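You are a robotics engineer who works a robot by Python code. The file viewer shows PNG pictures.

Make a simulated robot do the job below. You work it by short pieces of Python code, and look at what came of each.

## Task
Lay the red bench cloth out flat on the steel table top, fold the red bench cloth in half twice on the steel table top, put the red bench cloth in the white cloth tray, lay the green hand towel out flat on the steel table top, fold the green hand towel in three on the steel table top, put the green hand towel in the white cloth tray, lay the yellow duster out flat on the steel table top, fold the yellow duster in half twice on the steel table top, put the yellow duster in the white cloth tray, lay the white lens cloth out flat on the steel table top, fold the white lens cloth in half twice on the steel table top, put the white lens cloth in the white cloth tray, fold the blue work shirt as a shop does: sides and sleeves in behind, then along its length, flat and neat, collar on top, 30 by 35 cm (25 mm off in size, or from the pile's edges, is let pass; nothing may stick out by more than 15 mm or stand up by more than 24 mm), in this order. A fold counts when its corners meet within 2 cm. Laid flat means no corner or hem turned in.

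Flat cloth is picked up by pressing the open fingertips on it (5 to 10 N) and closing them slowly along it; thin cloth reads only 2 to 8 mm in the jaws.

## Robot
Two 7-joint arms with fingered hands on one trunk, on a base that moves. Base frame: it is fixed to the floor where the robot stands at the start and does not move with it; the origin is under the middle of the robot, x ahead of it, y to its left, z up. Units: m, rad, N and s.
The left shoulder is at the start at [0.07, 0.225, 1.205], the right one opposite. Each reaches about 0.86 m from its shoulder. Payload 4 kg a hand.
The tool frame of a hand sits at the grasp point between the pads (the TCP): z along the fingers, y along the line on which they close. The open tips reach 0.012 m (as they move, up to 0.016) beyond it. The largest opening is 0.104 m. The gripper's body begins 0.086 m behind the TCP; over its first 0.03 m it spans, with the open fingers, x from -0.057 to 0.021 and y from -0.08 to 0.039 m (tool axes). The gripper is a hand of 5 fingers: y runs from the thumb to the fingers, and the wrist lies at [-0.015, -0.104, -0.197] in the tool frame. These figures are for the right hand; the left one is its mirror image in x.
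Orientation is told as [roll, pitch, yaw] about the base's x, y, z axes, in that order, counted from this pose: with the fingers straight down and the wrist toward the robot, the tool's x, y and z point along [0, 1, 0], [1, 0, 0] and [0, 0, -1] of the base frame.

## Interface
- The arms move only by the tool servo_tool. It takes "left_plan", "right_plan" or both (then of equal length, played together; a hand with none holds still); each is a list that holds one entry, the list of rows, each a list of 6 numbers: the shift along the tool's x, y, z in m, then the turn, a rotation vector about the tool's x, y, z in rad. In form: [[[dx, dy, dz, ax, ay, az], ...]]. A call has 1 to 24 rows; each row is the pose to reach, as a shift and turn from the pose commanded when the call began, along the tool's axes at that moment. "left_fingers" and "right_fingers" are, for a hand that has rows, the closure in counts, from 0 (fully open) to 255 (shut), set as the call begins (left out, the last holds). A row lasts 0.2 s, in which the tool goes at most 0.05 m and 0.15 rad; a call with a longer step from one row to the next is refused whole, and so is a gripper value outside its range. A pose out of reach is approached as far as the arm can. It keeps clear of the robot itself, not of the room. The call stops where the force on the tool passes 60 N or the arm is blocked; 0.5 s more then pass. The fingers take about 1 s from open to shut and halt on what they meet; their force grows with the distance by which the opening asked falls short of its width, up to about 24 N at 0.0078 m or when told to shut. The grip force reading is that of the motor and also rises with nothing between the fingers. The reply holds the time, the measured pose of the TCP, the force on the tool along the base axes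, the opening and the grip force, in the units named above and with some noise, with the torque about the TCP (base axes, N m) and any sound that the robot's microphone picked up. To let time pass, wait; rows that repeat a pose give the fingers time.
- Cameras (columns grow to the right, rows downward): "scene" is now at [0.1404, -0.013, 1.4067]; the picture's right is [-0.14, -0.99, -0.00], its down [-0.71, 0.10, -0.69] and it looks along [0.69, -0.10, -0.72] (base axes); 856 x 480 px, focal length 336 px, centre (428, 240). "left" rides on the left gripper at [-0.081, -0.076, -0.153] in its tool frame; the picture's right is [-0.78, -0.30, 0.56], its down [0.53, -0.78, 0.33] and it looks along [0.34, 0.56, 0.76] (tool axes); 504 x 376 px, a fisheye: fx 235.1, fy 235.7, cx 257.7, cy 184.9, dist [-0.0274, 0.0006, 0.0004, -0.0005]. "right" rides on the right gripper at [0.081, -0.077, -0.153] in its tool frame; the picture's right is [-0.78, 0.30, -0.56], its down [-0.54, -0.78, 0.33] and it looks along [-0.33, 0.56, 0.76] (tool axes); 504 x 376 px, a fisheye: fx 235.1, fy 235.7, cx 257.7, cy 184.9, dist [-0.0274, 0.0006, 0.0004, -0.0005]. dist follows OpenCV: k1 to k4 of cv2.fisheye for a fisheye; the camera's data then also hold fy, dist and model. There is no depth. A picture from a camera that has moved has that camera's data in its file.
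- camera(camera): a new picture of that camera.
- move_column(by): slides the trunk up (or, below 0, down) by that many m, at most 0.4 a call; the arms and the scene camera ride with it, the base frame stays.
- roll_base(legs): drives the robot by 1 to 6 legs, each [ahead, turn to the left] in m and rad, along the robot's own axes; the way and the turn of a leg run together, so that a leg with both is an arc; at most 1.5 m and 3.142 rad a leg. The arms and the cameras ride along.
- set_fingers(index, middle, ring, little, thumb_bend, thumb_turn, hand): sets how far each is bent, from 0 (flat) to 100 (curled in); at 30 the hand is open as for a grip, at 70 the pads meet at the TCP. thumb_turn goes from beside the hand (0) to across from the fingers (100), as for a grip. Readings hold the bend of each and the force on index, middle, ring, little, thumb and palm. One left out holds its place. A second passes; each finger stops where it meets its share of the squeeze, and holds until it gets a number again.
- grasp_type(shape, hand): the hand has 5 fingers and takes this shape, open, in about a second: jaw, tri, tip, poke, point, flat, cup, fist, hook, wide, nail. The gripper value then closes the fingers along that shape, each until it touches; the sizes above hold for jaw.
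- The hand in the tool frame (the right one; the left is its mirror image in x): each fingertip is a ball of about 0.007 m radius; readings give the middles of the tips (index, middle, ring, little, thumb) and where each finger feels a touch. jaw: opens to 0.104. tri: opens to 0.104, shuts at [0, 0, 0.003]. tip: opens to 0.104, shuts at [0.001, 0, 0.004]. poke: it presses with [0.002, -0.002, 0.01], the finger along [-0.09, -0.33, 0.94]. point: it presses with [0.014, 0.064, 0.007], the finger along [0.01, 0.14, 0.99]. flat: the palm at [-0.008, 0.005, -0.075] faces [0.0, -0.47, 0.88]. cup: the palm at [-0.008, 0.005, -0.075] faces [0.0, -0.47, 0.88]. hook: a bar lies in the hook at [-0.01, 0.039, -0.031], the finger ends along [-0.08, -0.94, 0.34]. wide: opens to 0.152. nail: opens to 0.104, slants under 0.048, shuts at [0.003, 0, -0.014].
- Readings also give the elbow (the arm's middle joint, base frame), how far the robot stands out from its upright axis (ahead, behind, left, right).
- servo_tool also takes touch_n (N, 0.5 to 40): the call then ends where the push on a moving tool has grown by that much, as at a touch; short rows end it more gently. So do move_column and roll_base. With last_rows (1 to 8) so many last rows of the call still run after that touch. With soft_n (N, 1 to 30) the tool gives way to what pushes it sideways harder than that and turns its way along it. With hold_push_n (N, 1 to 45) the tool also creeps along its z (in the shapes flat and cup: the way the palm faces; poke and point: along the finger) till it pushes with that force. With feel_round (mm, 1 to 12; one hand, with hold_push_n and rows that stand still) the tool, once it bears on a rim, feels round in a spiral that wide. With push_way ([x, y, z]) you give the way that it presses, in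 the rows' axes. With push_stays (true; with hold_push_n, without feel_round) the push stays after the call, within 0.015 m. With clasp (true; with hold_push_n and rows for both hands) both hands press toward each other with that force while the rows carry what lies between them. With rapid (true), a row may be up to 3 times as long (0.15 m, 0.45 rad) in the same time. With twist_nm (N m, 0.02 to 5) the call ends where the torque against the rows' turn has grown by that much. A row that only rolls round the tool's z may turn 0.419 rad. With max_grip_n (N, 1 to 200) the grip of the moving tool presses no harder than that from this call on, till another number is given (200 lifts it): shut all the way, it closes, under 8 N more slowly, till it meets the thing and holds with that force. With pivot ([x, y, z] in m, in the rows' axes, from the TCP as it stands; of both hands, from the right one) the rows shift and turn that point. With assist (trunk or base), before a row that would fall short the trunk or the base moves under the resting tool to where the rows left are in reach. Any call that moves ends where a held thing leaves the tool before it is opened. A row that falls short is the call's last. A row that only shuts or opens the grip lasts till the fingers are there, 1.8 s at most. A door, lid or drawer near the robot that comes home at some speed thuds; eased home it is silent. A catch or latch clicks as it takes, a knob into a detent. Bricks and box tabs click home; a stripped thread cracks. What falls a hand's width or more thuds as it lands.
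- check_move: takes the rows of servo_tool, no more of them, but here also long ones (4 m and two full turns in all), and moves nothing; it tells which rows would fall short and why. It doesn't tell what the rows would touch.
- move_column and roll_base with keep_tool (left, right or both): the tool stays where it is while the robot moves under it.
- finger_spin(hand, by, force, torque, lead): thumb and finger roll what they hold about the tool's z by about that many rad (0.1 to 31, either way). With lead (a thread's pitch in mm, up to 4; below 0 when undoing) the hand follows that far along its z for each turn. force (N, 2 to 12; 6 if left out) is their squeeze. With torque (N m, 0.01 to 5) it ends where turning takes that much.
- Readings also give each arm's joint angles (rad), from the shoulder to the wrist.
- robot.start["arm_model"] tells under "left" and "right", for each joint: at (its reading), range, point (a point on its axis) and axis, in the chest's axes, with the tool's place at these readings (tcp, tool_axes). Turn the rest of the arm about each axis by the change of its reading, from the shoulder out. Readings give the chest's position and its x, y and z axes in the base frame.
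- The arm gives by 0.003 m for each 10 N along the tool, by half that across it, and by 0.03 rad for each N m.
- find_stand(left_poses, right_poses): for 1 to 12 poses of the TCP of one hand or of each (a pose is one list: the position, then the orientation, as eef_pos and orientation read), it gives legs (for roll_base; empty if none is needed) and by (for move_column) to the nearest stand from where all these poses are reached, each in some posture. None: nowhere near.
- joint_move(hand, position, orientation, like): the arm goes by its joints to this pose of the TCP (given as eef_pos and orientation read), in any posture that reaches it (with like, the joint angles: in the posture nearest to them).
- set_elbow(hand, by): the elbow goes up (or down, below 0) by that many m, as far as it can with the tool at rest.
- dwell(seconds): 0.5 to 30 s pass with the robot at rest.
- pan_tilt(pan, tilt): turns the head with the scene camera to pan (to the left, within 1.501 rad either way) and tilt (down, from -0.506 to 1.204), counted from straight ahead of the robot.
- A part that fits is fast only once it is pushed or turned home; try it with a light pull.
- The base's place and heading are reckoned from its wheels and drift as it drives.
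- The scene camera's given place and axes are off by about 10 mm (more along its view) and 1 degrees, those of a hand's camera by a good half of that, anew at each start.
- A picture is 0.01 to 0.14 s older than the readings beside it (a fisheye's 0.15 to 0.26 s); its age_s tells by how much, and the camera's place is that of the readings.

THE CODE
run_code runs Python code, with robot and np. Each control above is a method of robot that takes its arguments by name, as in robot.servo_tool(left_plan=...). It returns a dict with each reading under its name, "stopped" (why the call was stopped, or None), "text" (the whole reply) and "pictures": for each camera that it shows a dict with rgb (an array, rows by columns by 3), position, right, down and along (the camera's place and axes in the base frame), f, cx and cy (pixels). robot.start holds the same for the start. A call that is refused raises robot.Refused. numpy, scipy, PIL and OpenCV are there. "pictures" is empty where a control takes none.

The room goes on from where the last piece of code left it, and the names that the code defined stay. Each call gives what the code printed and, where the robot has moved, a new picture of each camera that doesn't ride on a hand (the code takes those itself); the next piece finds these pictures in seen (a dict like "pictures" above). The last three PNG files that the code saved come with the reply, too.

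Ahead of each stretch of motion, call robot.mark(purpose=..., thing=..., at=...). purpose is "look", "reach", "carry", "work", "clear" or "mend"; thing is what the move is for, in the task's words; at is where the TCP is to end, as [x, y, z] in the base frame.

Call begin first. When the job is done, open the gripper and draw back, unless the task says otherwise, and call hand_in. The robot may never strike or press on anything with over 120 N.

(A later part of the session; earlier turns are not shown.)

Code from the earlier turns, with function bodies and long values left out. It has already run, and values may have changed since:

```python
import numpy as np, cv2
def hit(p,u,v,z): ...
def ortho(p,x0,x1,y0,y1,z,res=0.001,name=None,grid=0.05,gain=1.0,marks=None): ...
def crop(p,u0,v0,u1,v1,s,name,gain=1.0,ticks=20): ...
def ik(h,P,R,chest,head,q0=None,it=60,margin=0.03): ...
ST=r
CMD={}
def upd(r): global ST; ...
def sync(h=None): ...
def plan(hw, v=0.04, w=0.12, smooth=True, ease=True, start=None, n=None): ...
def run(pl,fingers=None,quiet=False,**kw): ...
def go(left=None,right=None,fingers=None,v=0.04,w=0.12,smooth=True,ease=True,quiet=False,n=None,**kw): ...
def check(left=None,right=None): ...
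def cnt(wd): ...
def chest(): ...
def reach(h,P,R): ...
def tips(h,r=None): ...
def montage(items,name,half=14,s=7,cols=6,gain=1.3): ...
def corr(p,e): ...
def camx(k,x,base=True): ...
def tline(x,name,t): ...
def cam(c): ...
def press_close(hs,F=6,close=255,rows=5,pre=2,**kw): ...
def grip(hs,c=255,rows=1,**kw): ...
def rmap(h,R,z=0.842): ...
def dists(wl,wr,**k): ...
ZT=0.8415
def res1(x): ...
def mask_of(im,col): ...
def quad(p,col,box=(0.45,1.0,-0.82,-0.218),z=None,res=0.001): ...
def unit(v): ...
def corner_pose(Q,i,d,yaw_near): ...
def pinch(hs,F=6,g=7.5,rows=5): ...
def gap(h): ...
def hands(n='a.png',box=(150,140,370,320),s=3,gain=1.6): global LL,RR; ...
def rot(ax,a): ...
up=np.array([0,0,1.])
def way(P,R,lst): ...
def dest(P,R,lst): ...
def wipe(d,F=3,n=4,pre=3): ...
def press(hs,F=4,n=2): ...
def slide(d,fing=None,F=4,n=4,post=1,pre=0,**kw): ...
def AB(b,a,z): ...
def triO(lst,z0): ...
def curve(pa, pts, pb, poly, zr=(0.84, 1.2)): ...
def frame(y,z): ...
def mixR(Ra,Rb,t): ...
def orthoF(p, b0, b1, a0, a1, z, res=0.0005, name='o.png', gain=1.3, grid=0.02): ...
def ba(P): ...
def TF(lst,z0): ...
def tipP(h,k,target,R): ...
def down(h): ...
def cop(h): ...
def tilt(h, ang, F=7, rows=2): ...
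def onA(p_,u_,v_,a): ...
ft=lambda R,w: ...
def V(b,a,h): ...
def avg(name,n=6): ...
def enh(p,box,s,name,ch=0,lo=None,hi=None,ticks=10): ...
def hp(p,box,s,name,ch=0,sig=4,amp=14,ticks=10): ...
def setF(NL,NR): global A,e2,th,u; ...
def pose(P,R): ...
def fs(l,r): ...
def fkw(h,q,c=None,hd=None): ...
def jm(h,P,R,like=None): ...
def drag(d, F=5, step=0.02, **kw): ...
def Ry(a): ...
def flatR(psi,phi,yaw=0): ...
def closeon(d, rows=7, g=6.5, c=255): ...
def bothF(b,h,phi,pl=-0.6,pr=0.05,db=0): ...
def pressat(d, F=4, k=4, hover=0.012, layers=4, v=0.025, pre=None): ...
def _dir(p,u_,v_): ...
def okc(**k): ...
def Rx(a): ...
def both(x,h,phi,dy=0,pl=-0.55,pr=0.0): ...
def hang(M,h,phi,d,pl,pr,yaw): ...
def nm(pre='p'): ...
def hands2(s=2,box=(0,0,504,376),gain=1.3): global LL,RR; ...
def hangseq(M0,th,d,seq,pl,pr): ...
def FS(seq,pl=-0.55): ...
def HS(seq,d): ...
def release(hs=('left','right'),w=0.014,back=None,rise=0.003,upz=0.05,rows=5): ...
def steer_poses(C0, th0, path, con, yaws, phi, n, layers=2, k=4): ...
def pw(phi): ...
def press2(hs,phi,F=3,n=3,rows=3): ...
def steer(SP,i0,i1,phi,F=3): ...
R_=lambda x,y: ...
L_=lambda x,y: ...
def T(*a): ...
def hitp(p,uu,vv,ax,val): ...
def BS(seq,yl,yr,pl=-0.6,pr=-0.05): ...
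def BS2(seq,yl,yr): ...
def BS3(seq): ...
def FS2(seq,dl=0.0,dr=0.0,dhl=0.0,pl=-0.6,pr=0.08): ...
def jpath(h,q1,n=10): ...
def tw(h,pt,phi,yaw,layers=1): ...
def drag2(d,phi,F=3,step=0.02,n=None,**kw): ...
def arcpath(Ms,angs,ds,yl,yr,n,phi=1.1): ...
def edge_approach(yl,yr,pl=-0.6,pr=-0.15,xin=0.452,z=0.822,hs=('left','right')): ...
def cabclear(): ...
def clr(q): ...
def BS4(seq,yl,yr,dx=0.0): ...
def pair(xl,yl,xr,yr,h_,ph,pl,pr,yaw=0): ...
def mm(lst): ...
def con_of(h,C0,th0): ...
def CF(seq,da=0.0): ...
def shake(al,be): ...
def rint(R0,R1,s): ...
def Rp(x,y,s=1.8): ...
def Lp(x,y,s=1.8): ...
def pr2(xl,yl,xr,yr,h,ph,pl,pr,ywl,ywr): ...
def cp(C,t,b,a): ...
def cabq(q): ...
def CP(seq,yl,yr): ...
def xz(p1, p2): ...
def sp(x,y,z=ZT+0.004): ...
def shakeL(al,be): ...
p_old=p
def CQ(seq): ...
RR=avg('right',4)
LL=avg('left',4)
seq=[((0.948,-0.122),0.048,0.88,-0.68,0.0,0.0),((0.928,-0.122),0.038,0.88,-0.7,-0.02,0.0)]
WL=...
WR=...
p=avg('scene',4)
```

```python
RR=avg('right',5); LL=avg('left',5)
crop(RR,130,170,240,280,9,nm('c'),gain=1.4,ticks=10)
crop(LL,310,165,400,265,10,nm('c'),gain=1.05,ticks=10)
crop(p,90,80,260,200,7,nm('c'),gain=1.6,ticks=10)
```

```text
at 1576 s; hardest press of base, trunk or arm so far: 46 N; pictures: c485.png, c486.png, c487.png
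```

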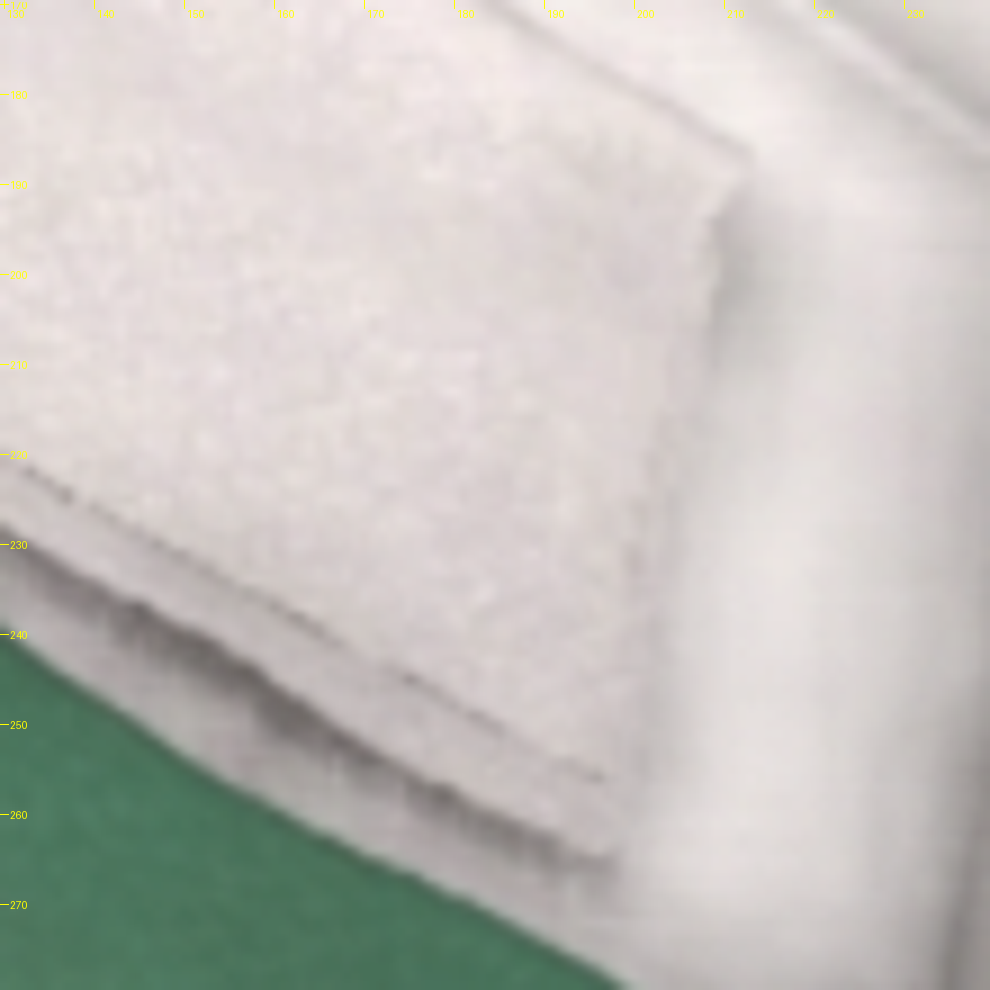

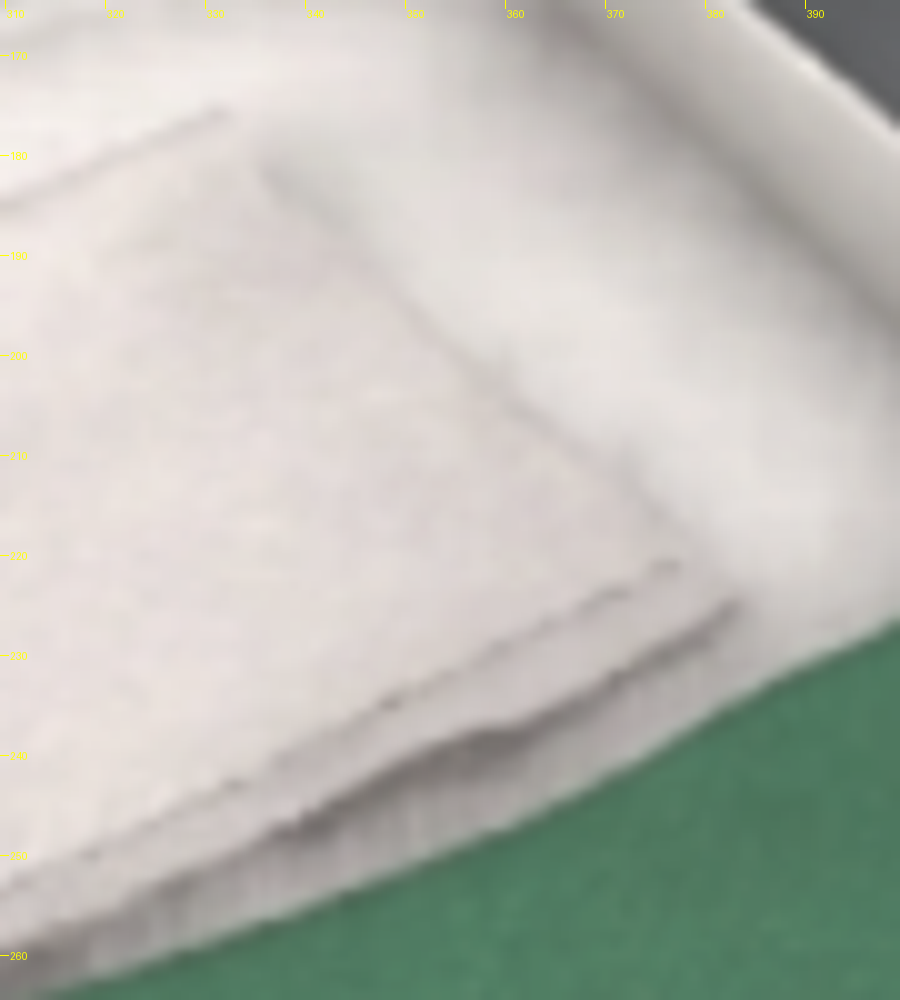

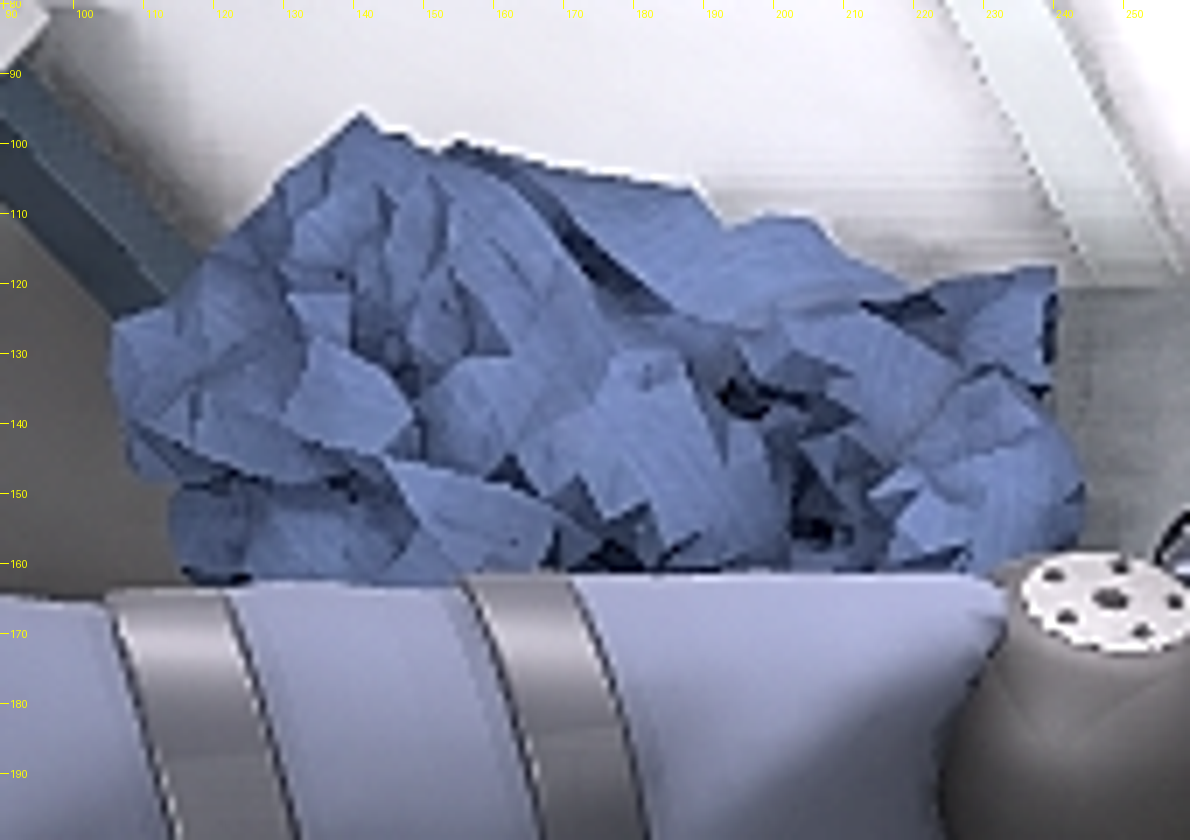

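```python
p=avg('scene',3)
ortho(p_old,0.42,1.18,-0.35,0.20,0.885,res=0.0008,name=nm('o'),grid=0.05,gain=1.0)
ortho(p,0.42,1.18,-0.35,0.20,0.885,res=0.0008,name=nm('o'),grid=0.05,gain=1.0)
for uv in [(650,117.5),(640,389),(300,391),(250,121)]: print(hit(p,*uv,ZT))
```

```text
[ 1.1331 -0.7935  0.8415]
[ 0.4552 -0.5366  0.8415]
[0.4505 0.0058 0.8415]
[1.1233 0.2849 0.8415]
at 1576 s; hardest press of base, trunk or arm so far: 46 N; pictures: o488.png, o489.png
```

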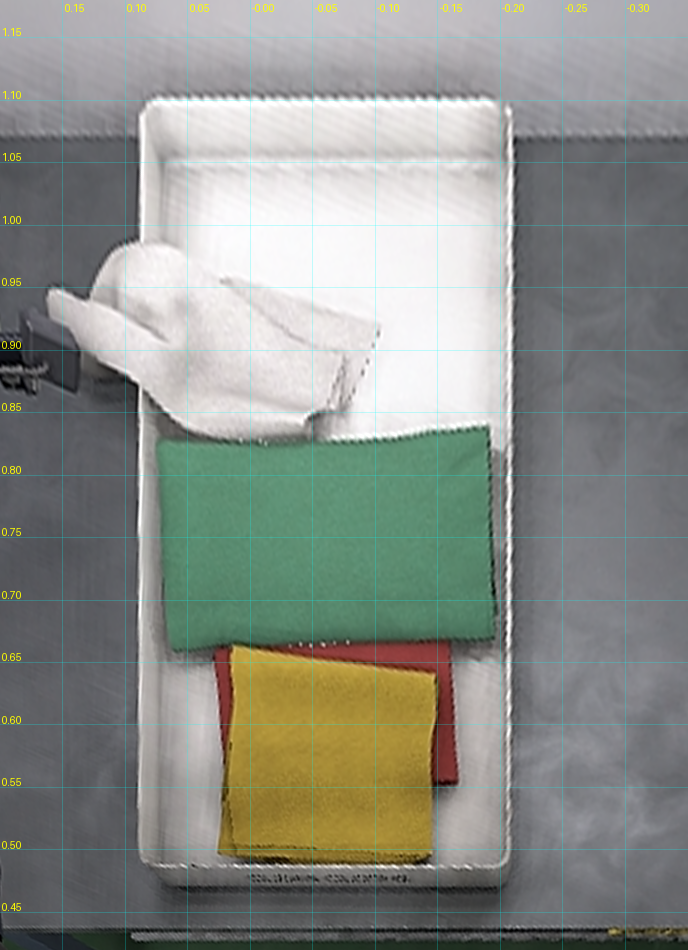

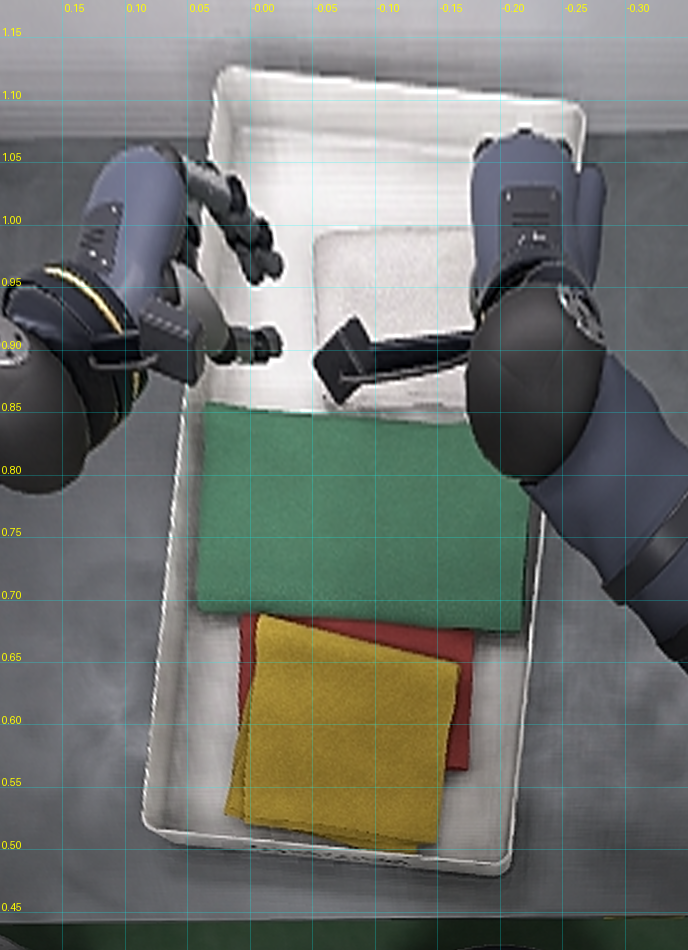

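```python
TRAY0=(0.486,1.10,-0.208,0.089)
Rt=shake(-0.1,1.2)
R0=CMD['right'][1]
WR=[(np.array([0.83,-0.23,0.96]),rint(R0,Rt,0.5)),(np.array([0.787,-0.237,0.925]),Rt)]
WL=[(np.array([0.84,0.09,1.03]),flatR(-0.2,1.1,0.2)),(np.array([0.80,0.24,1.08]),flatR(0,1.15,0.45))]
robot.mark(purpose='reach',thing='white cloth tray',at=[0.787,-0.237,0.878])
print(okc(right=WR+[(np.array([0.787,-0.237,0.878]),Rt),(np.array([0.787,-0.5,0.878]),shake(0,1.2)),(np.array([0.787,-0.78,0.878]),shake(0,1.2))]))
go(left=WL,right=WR)
hands2(s=1.8,gain=1.2)
```

```text
False
SHORT left 0.2436 0.618
SHORT right 0.0696 1.182
left p [0.8556, 0.0216, 0.9876] o [-0.357, -0.473, 0.078] F [-0.2, -0.3, -0.1] w 0.0231 gf 0.0 ff [0.1, 0.0, 0.1, 0.0, 0.0, 0.0] el [0.5262, 0.2505, 1.3215]
right p [0.8452, -0.2219, 0.96] o [0.195, -0.413, -0.53] F [-0.6, -0.2, 0.1] w 0.022 gf 0.1 ff [0.0, 0.0, 0.0, 0.0, 0.0, 0.0] el [0.6179, -0.4838, 1.1166]
t 1578.4 stopped None
at 1578 s; hardest press of base, trunk or arm so far: 46 N; pictures: scene, h490.png
```

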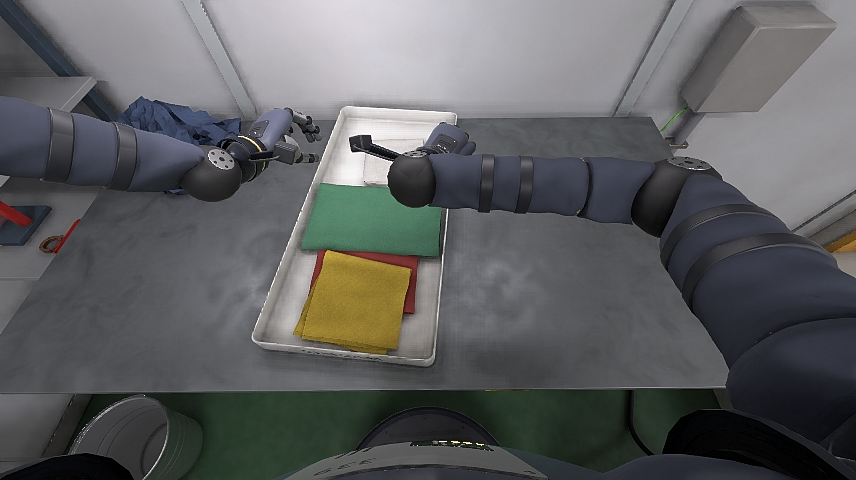

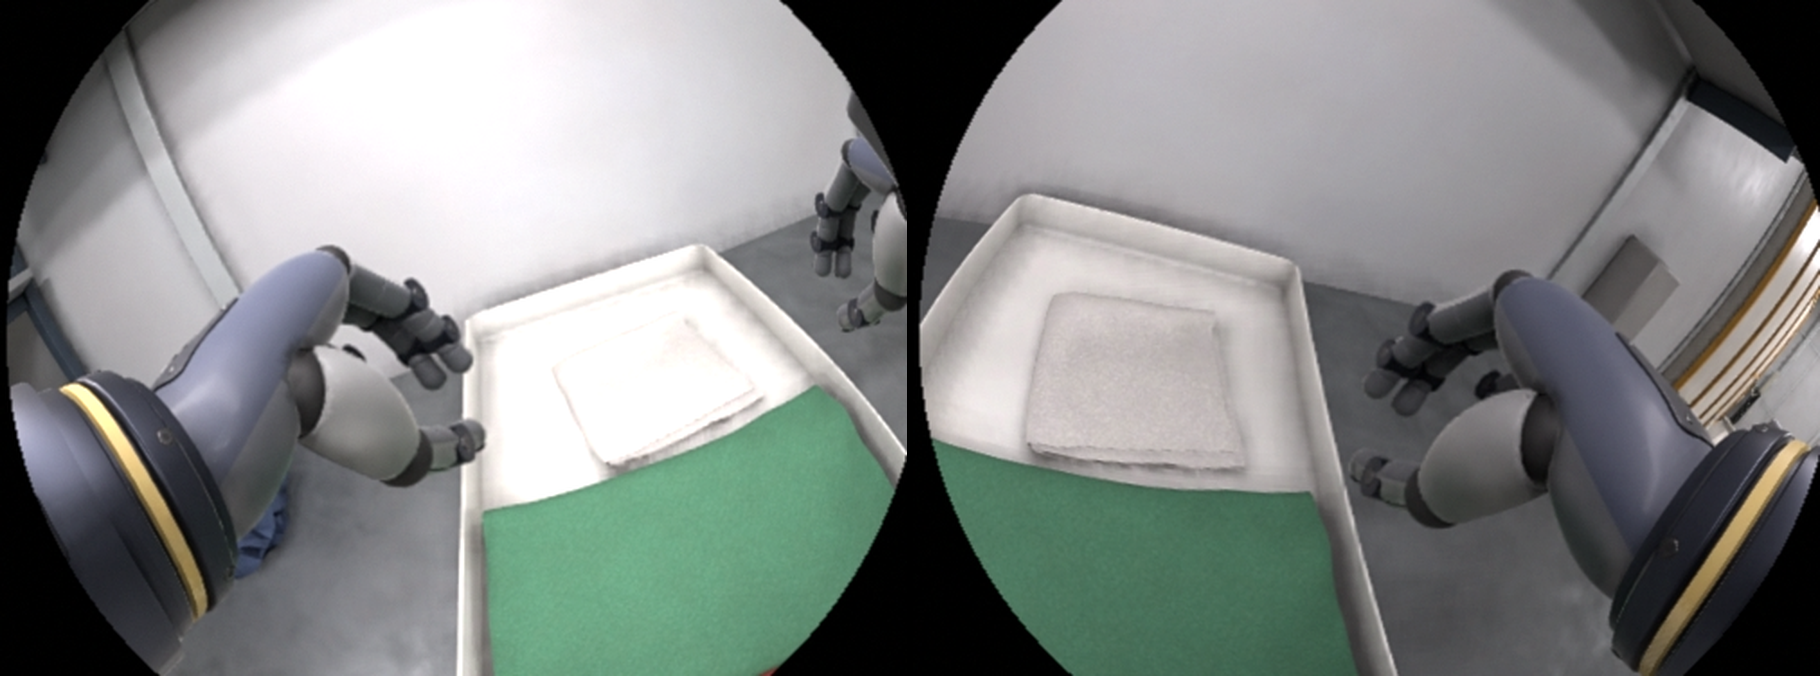

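```python
sync(); print(ST['right_joint angles'],ST['left_joint angles'],chest())
R0=CMD['right'][1]
for al,be in [(-0.1,1.2),(-0.1,0.9),(0.2,0.9),(0.2,1.2)]:
    Rt=shake(al,be)
    c=check(right=[(np.array([0.787,-0.237,0.925]),Rt)])
for yw in (1.0,1.4):
  for ph in (1.3,1.55):
    print(yw,ph,okc(right=[(np.array([0.787,-0.237,0.93]),flatR(0,ph,yw)),(np.array([0.787,-0.237,0.878]),flatR(0,ph,yw))]),okc(right=[(np.array([0.787,-0.237,0.93]),flatR(0,ph,yw)),(np.array([0.787,-0.6,0.878]),flatR(0,ph,yw))]))
```

```text
[1.155, 0.333, -1.543, 1.728, 0.112, -1.761, 1.93] [1.936, 0.698, -2.569, 1.874, 2.866, 0.688, -0.447] (array([ 0.2382, -0.1958,  1.241 ]), 0.064)
right hand would fall short: row 1 (row 1: joint 6, 7 at its end (1 is at the shoulder); short by 0.011 m and 0.157 rad; another posture of the arm reaches the last pose; with assist the robot looks for a place from which the rows are in reach)
right fingertips at the last pose, as now bent (base frame): [[0.795, -0.256, 0.924], [0.778, -0.254, 0.918], [0.744, -0.226, 0.968], [0.732, -0.224, 0.969], [0.79, -0.218, 0.922]]
right hand would fall short: row 1 (row 1: the arm would meet the robot's body; short by 0.005 m and 0.087 rad; the last pose is in reach with the trunk moved by 0.05 m; with assist the robot looks for a place from which the rows are in reach)
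right fingertips at the last pose, as now bent (base frame): [[0.794, -0.256, 0.927], [0.78, -0.255, 0.916], [0.733, -0.225, 0.953], [0.721, -0.223, 0.951], [0.791, -0.219, 0.922]]
every row is in reach
right fingertips at the last pose, as now bent (base frame): [[0.8, -0.253, 0.927], [0.786, -0.256, 0.916], [0.732, -0.241, 0.953], [0.72, -0.243, 0.951], [0.785, -0.218, 0.922]]
every row is in reach
right fingertips at the last pose, as now bent (base frame): [[0.8, -0.253, 0.924], [0.784, -0.256, 0.918], [0.743, -0.239, 0.968], [0.73, -0.241, 0.969], [0.784, -0.218, 0.922]]
1.0 1.3 True True
1.0 1.55 True True
1.4 1.3 True True
1.4 1.55 True True
at 1578 s; hardest press of base, trunk or arm so far: 46 N; pictures: scene
```

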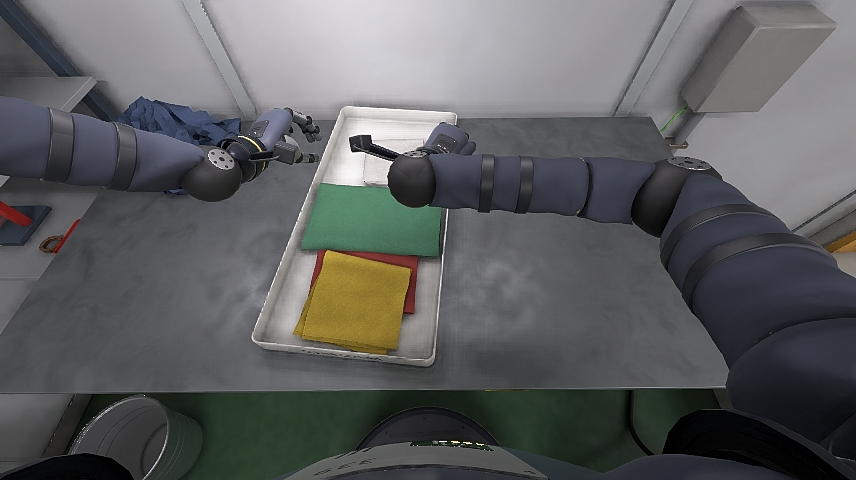

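```python
r=upd(robot.move_column(by=0.06)); sync(); print(r['stopped'],chest())
r=upd(robot.set_elbow(hand='left',by=-0.25)); sync(); print(ST['left_joint angles'],ST['left_elbow'])
Rt=shake(0.22,1.1)
tgt=tipP('right',4,np.array([0.78,-0.218,0.876]),Rt)
WR=[(np.array([0.80,-0.24,0.975]),rint(CMD['right'][1],Rt,0.6)),(tgt+up*0.04,Rt),(tgt,Rt)]
print(tgt)
ok=okc(right=WR+[(tgt+np.array([0,-0.2,0]),shake(0,1.1)),(np.array([tgt[0],-0.78,tgt[2]]),shake(0,1.1))]); print(ok)
if ok:
    go(right=WR[:2]); hands2(s=1.8,gain=1.2)
```

```text
None (array([ 0.2379, -0.1956,  1.3036]), 0.064)
[1.925, 0.7, -2.562, 1.871, 2.862, 0.688, -0.45] [0.5262, 0.2544, 1.3772]
[ 0.7827 -0.2365  0.8785]
True
right p [0.7815, -0.2376, 0.918] o [0.466, -0.002, -1.355] F [0.6, -0.2, 0.7] w 0.022 gf 0.1 ff [0.0, 0.1, 0.0, 0.0, 0.1, 0.0] el [0.5589, -0.4517, 1.0805]
t 1582.4 stopped None
at 1582 s; hardest press of base, trunk or arm so far: 46 N; pictures: scene, h491.png
```

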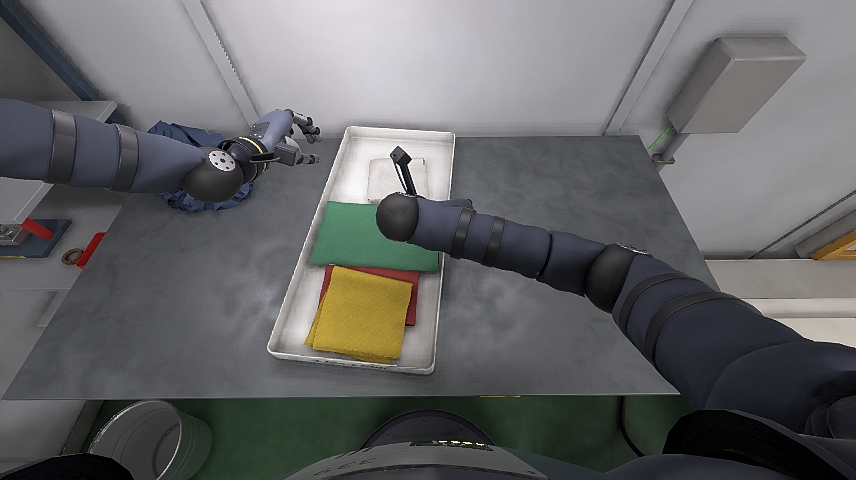

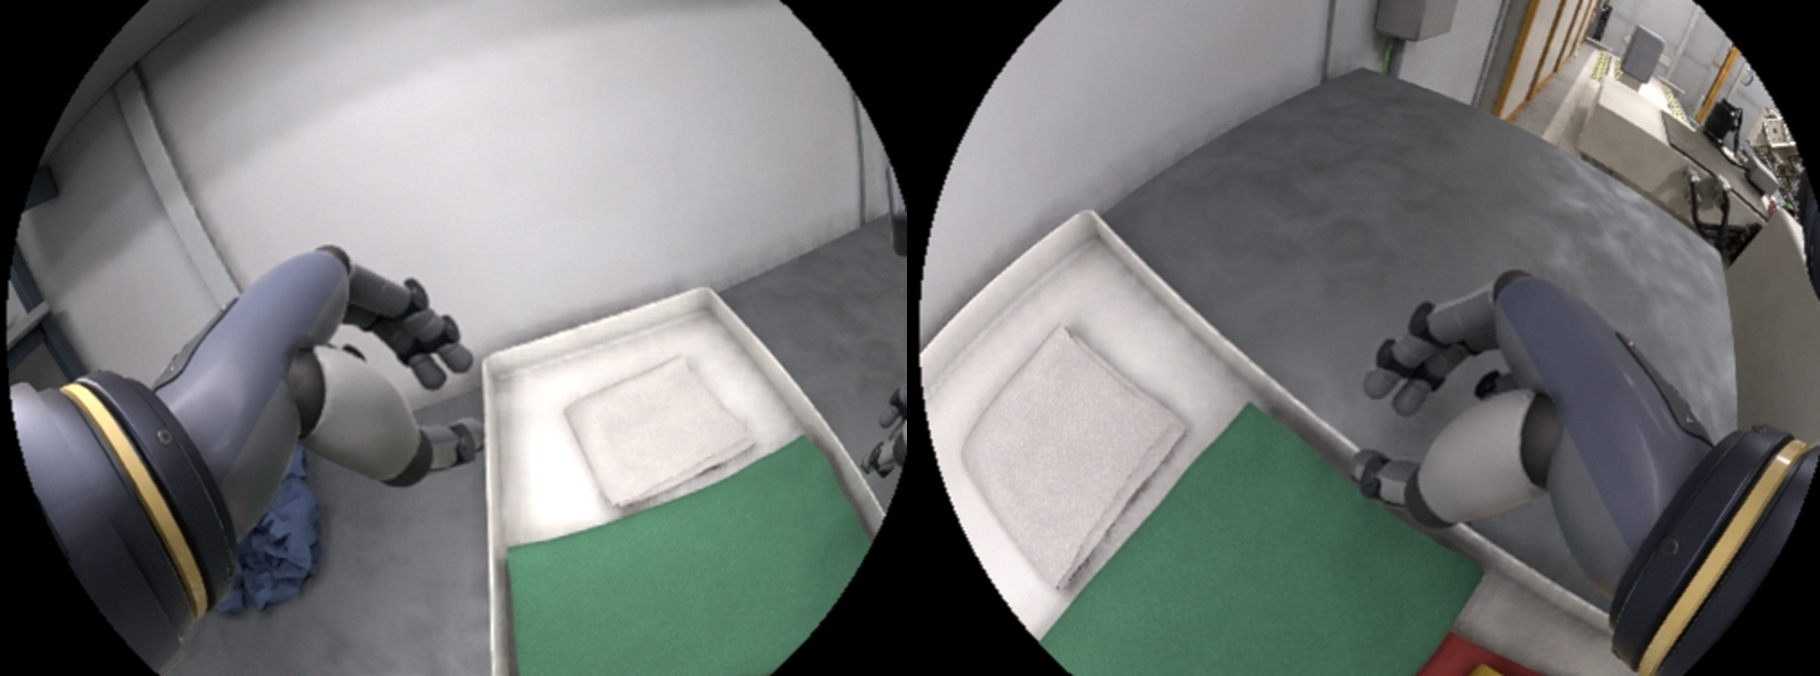

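```python
for q in [Rp(1300,408),Rp(1345,447),Rp(1500,552)]: print(hit(*q,0.885))
print(tips('right'))
go(right=WR[2:],v=0.02,touch_n=4)
print(tips('right'))
robot.mark(purpose='carry',thing='white cloth tray',at=[float(tgt[0]),-0.785,float(tgt[2])])
W=[(tgt+np.array([0,-0.08,0]),shake(0.12,1.1)),(tgt+np.array([0,-0.17,0]),shake(0.02,1.1))]
if ST['stopped'] is None and okc(right=W):
    go(right=W,v=0.018)
    p=avg('scene',2); ortho(p,0.42,1.18,-0.85,0.20,0.885,res=0.0012,name=nm('o'),grid=0.1,gain=1.0)
```

```text
[ 0.8253 -0.2355  0.885 ]
[ 0.7938 -0.2302  0.885 ]
[ 0.6955 -0.2204  0.885 ]
[[ 0.7947 -0.2534  0.9189]
 [ 0.7796 -0.2572  0.9109]
 [ 0.7344 -0.2409  0.9574]
 [ 0.7216 -0.2423  0.9579]
 [ 0.7789 -0.2191  0.9154]]
right p [0.7819, -0.2367, 0.8795] o [0.469, 0.005, -1.353] F [-1.1, 0.2, -0.4] w 0.022 gf 0.1 ff [0.0, 0.0, 0.0, 0.1, 0.1, 0.0] el [0.5517, -0.4481, 1.0677]
t 1584.6 stopped None 
[[ 0.7952 -0.2525  0.8803]
 [ 0.7801 -0.2562  0.8722]
 [ 0.7348 -0.2404  0.9188]
 [ 0.722  -0.2419  0.9193]
 [ 0.7792 -0.2182  0.8771]]
right p [0.7802, -0.4065, 0.8797] o [0.471, 0.001, -1.55] F [0.2, 2.6, -1.1] w 0.0221 gf 0.0 ff [0.0, 0.1, 0.1, 0.0, 2.5, 0.0] el [0.5161, -0.5693, 1.0843]
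t 1587.4 stopped None
at 1587 s; hardest press of base, trunk or arm so far: 46 N; pictures: scene, o492.png
```

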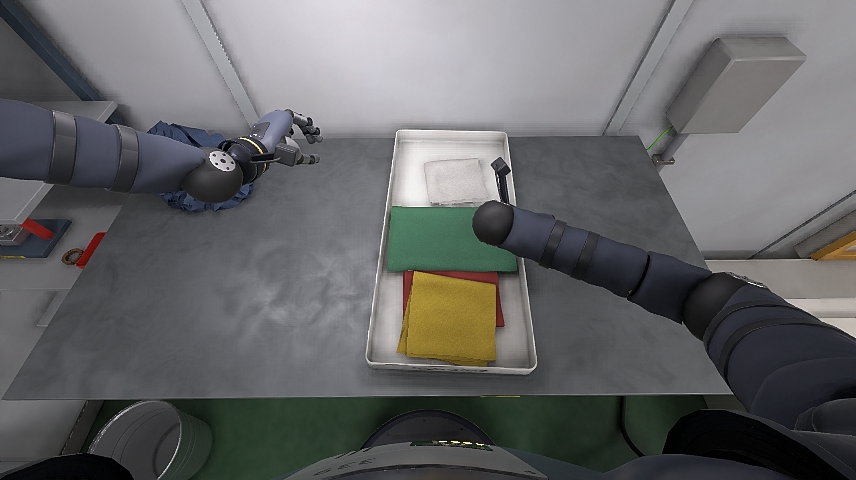

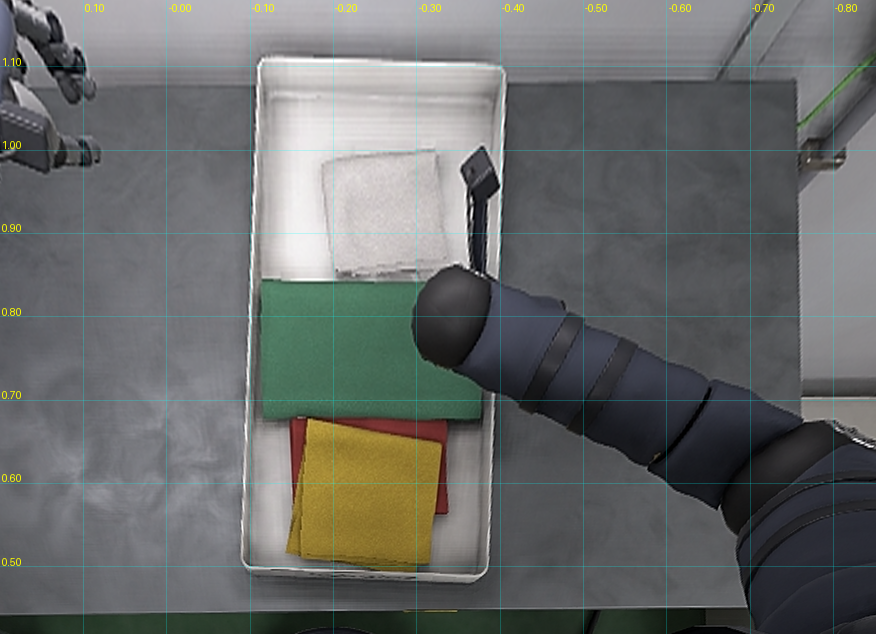

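```python
W=[(np.array([tgt[0],-0.60,tgt[2]]),shake(-0.05,1.1)),(np.array([tgt[0],-0.785,tgt[2]]),shake(-0.1,1.1))]
if okc(right=W):
    go(right=W,v=0.022); print(cabclear())
    p=avg('scene',2); ortho(p,0.42,1.18,-0.90,0.0,0.885,res=0.0012,name=nm('o'),grid=0.1,gain=1.0)
    hands2(s=1.8,gain=1.2)
else: check(right=W)
```

```text
right p [0.7813, -0.7867, 0.8783] o [0.468, 0.005, -1.67] F [0.1, 3.3, -0.4] w 0.0219 gf 0.1 ff [0.0, 0.1, 0.1, 0.0, 2.5, 0.1] el [0.4157, -0.7109, 1.192]
t 1591.7 stopped None 
0.358
at 1592 s; hardest press of base, trunk or arm so far: 46 N; pictures: scene, o493.png, h494.png
```

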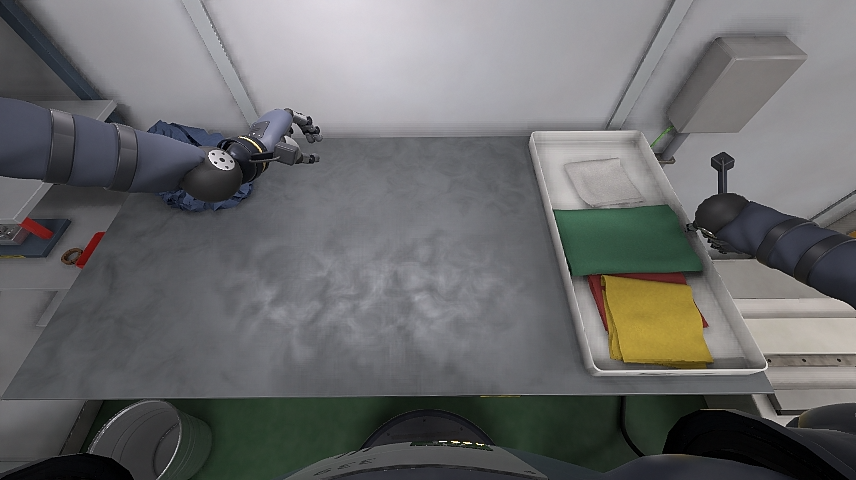

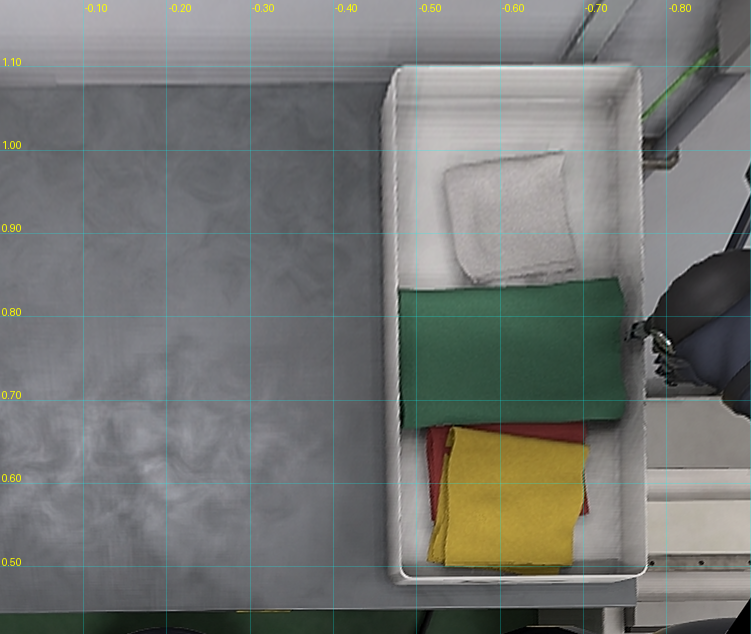

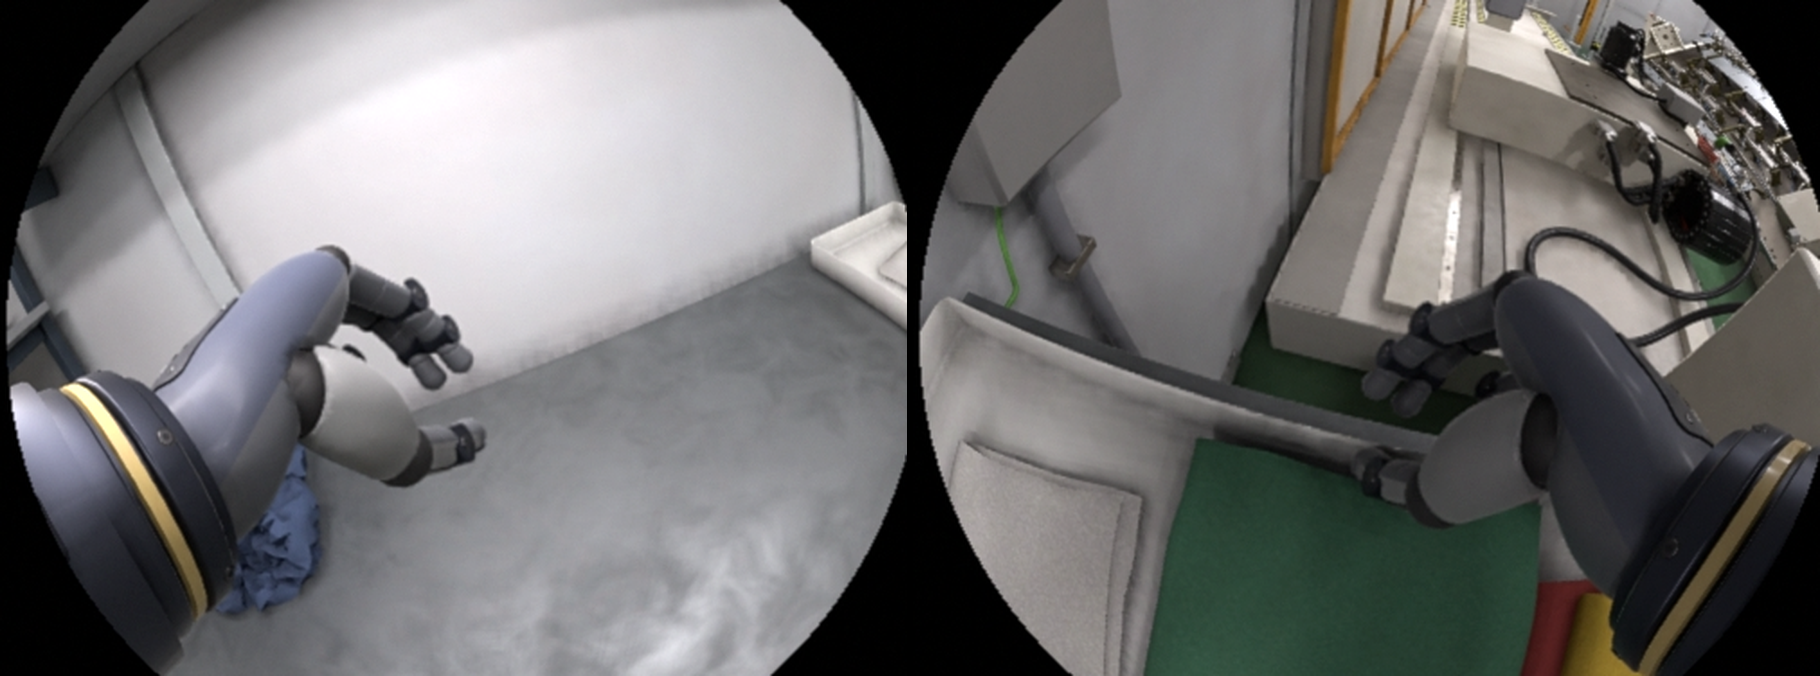

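```python
robot.mark(purpose='clear',thing='white cloth tray',at=[0.72,-0.45,1.12])
P,R=CMD['right']
W=[(P+np.array([0,0.004,0.01]),R),(P+np.array([0,0.008,0.07]),R)]
W2=[(np.array([0.76,-0.62,1.06]),rint(R,flatR(0,0.9,0.2),0.55)),(np.array([0.72,-0.42,1.12]),flatR(0,0.9,0.2))]
if okc(right=W+W2): go(right=W+W2)
for uv in [(119,101),(22,222),(0,289),(75,290)]: print(uv,hitp(p,*uv,1,0.60),hitp(p,*uv,1,0.65))
print(hit(p,3,398,ZT),hit(p,130,193,ZT))
o=ik('left',np.array([0.70,0.06,1.12]),flatR(0,0.9,-0.1),*chest(),q0=np.array([0.2,0.4,-0.3,1.8,0.3,-0.3,-0.3])); print(o)
print(ST['right_joint angles'])
```

```text
(119, 101) [1.13   0.6    0.9596] [1.178 0.65  0.927]
(22, 222) [0.7472 0.6    0.9548] [0.7714 0.65   0.9219]
(0, 289) [0.6226 0.6    0.9136] [0.639  0.65   0.8782]
(75, 290) [0.677  0.6    0.7912] [0.6968 0.65   0.7482]
[0.4472 0.5484 0.8415] [0.9212 0.5574 0.8415]
(array([-0.0568,  0.2944,  0.1162,  2.4833,  0.3792, -1.0914,  0.0563]), 0.01008594305222288, array([0.2876, 0.131 , 0.9876]))
[0.534, 1.204, -1.007, 1.396, 0.431, -1.087, 2.471]
at 1592 s; hardest press of base, trunk or arm so far: 46 N; pictures: scene
```

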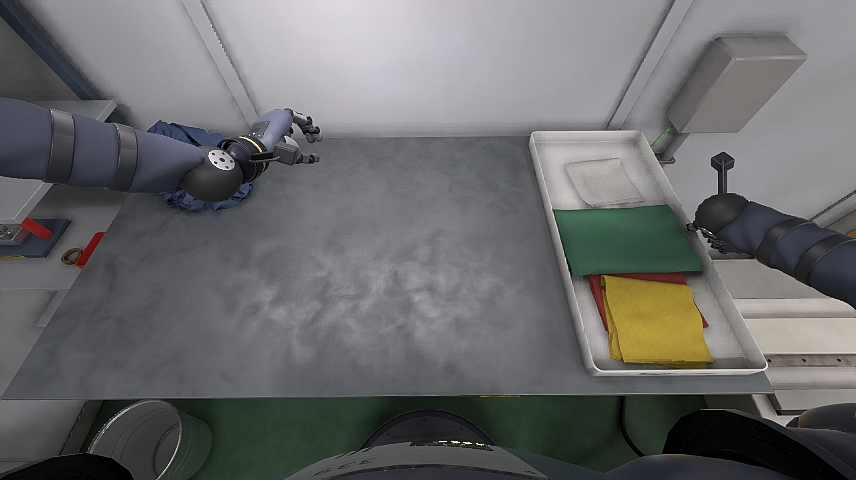

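```python
Rn=flatR(0,0.8,0.25)
W2=[(np.array([0.79,-0.62,1.03]),rint(R,Rn,0.55)),(np.array([0.82,-0.40,1.08]),Rn)]
ok=okc(right=W+W2); print(ok)
if ok: go(right=W+W2); print(ST['right_joint angles'])
else: check(right=W+W2)
o=ik('left',np.array([0.80,0.06,1.08]),flatR(0,0.8,-0.15),*chest(),q0=np.array([0.2,0.5,-0.4,1.8,0.3,-0.6,-0.3])); print(o)
o2=ik('left',np.array([0.80,0.06,1.08]),flatR(0,0.8,-0.15),*chest(),q0=np.array([-0.2,0.6,0.4,1.8,0.6,-0.6,-0.6])); print(o2)
print(robot.start['arm_model']['left']['range'])
```

```text
True
right p [0.8201, -0.401, 1.0794] o [0.005, -0.769, 0.243] F [0.3, 0.6, 0.0] w 0.0211 gf 0.0 ff [0.0, 0.0, 0.0, 0.0, 0.0, 0.0] el [0.4326, -0.7138, 1.2053]
t 1596.2 stopped None 
[0.695, 1.204, -1.121, 2.154, -0.391, -0.723, 1.632]
(array([ 0.0635,  0.3807, -0.0454,  2.1335,  0.3585, -0.7202,  0.0845]), 8.50109120848525e-05, array([0.325 , 0.1563, 0.9985]))
(array([ 0.069 ,  0.1551,  0.0934,  2.1338,  0.4683, -0.8171, -0.2298]), 4.774458815145151e-05, array([0.3323, 0.0876, 0.9797]))
[[-1.15192, 2.96706], [-0.40143, 2.56563], [-2.56563, 2.56563], [0.03491, 2.51327], [-2.86234, 2.86234], [-2.00713, 2.00713], [-3.00197, 3.00197]]
at 1596 s; hardest press of base, trunk or arm so far: 46 N; pictures: scene
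```

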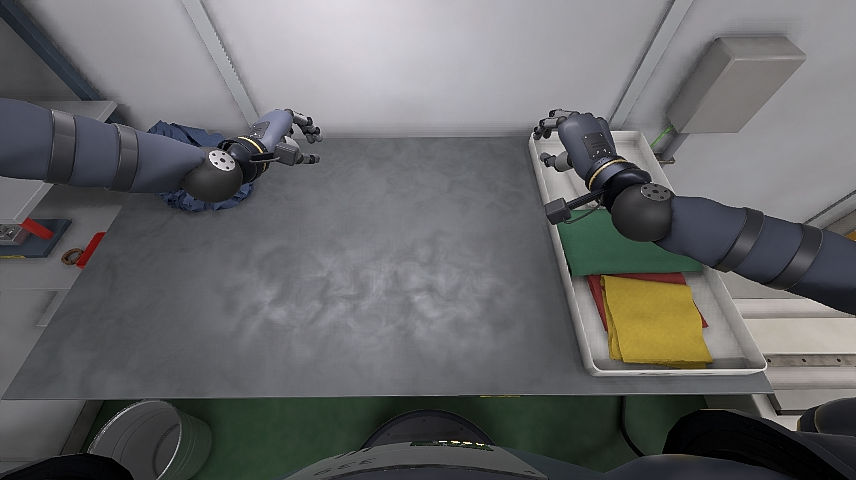

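```python
robot.mark(purpose='reach',thing='blue work shirt',at=[0.80,0.06,1.12])
try:
    jm('left',np.array([0.80,0.06,1.12]),flatR(0,0.8,-0.15),like=[0.3,0.6,-0.3,2.1,0.3,-0.75,0.4])
except Exception as e: print(e)
```

```text
left p [0.8003, 0.06, 1.1198] o [0.004, -0.768, -0.158] F [-1.4, 0.4, 0.5] w 0.0231 gf 0.0 ff [0.0, 0.1, 0.0, 0.0, 0.1, 0.0] el [0.3652, 0.3148, 1.149]
t 1600.5 stopped None 
[0.44, 1.031, -0.651, 2.189, -0.04, -0.719, 1.126]
at 1601 s; hardest press of base, trunk or arm so far: 46 N; pictures: scene
```

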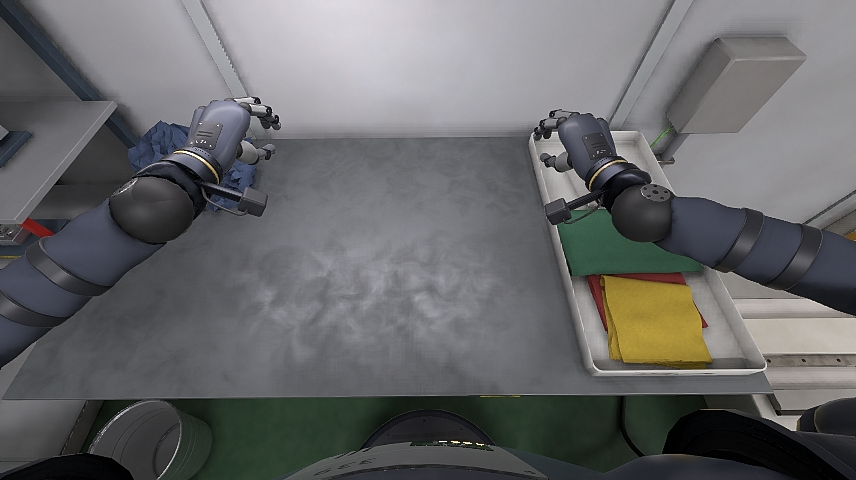

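```python
r=upd(robot.roll_base(legs=[[0,1.56],[0.25,0],[0,-1.624]])); sync(); print(r['stopped'],ST['robot x, y, heading'],chest())
print(r['text'][:300])
p=avg('scene',3); ortho(p,0.40,1.18,-0.55,0.65,ZT,res=0.001,name=nm('o'),grid=0.1,gain=1.0)
hands2(s=1.8,gain=1.3)
```

```text
None [0.2169, 0.0517, 0.028] (array([0.2198, 0.0507, 1.3055]), 0.028)
t: 1610.3
left_eef_pos: [0.7895, 0.2887, 1.1201]
left_orientation: [0.0, -0.767, -0.186]
left_force: [-0.1, -0.1, 0.9]
left_ft_torque: [-0.05, 0.01, 0.0]
left_gripper_width: 0.0231
left_gripper_force: 0.0
left_shape: tri
left_bend: [62.0, 61.0, 95.0, 97.0, 61.0, 100.0]
left_finger forces: [0.0, 0.0,
at 1610 s; hardest press of base, trunk or arm so far: 46 N; pictures: scene, o495.png, h496.png
```

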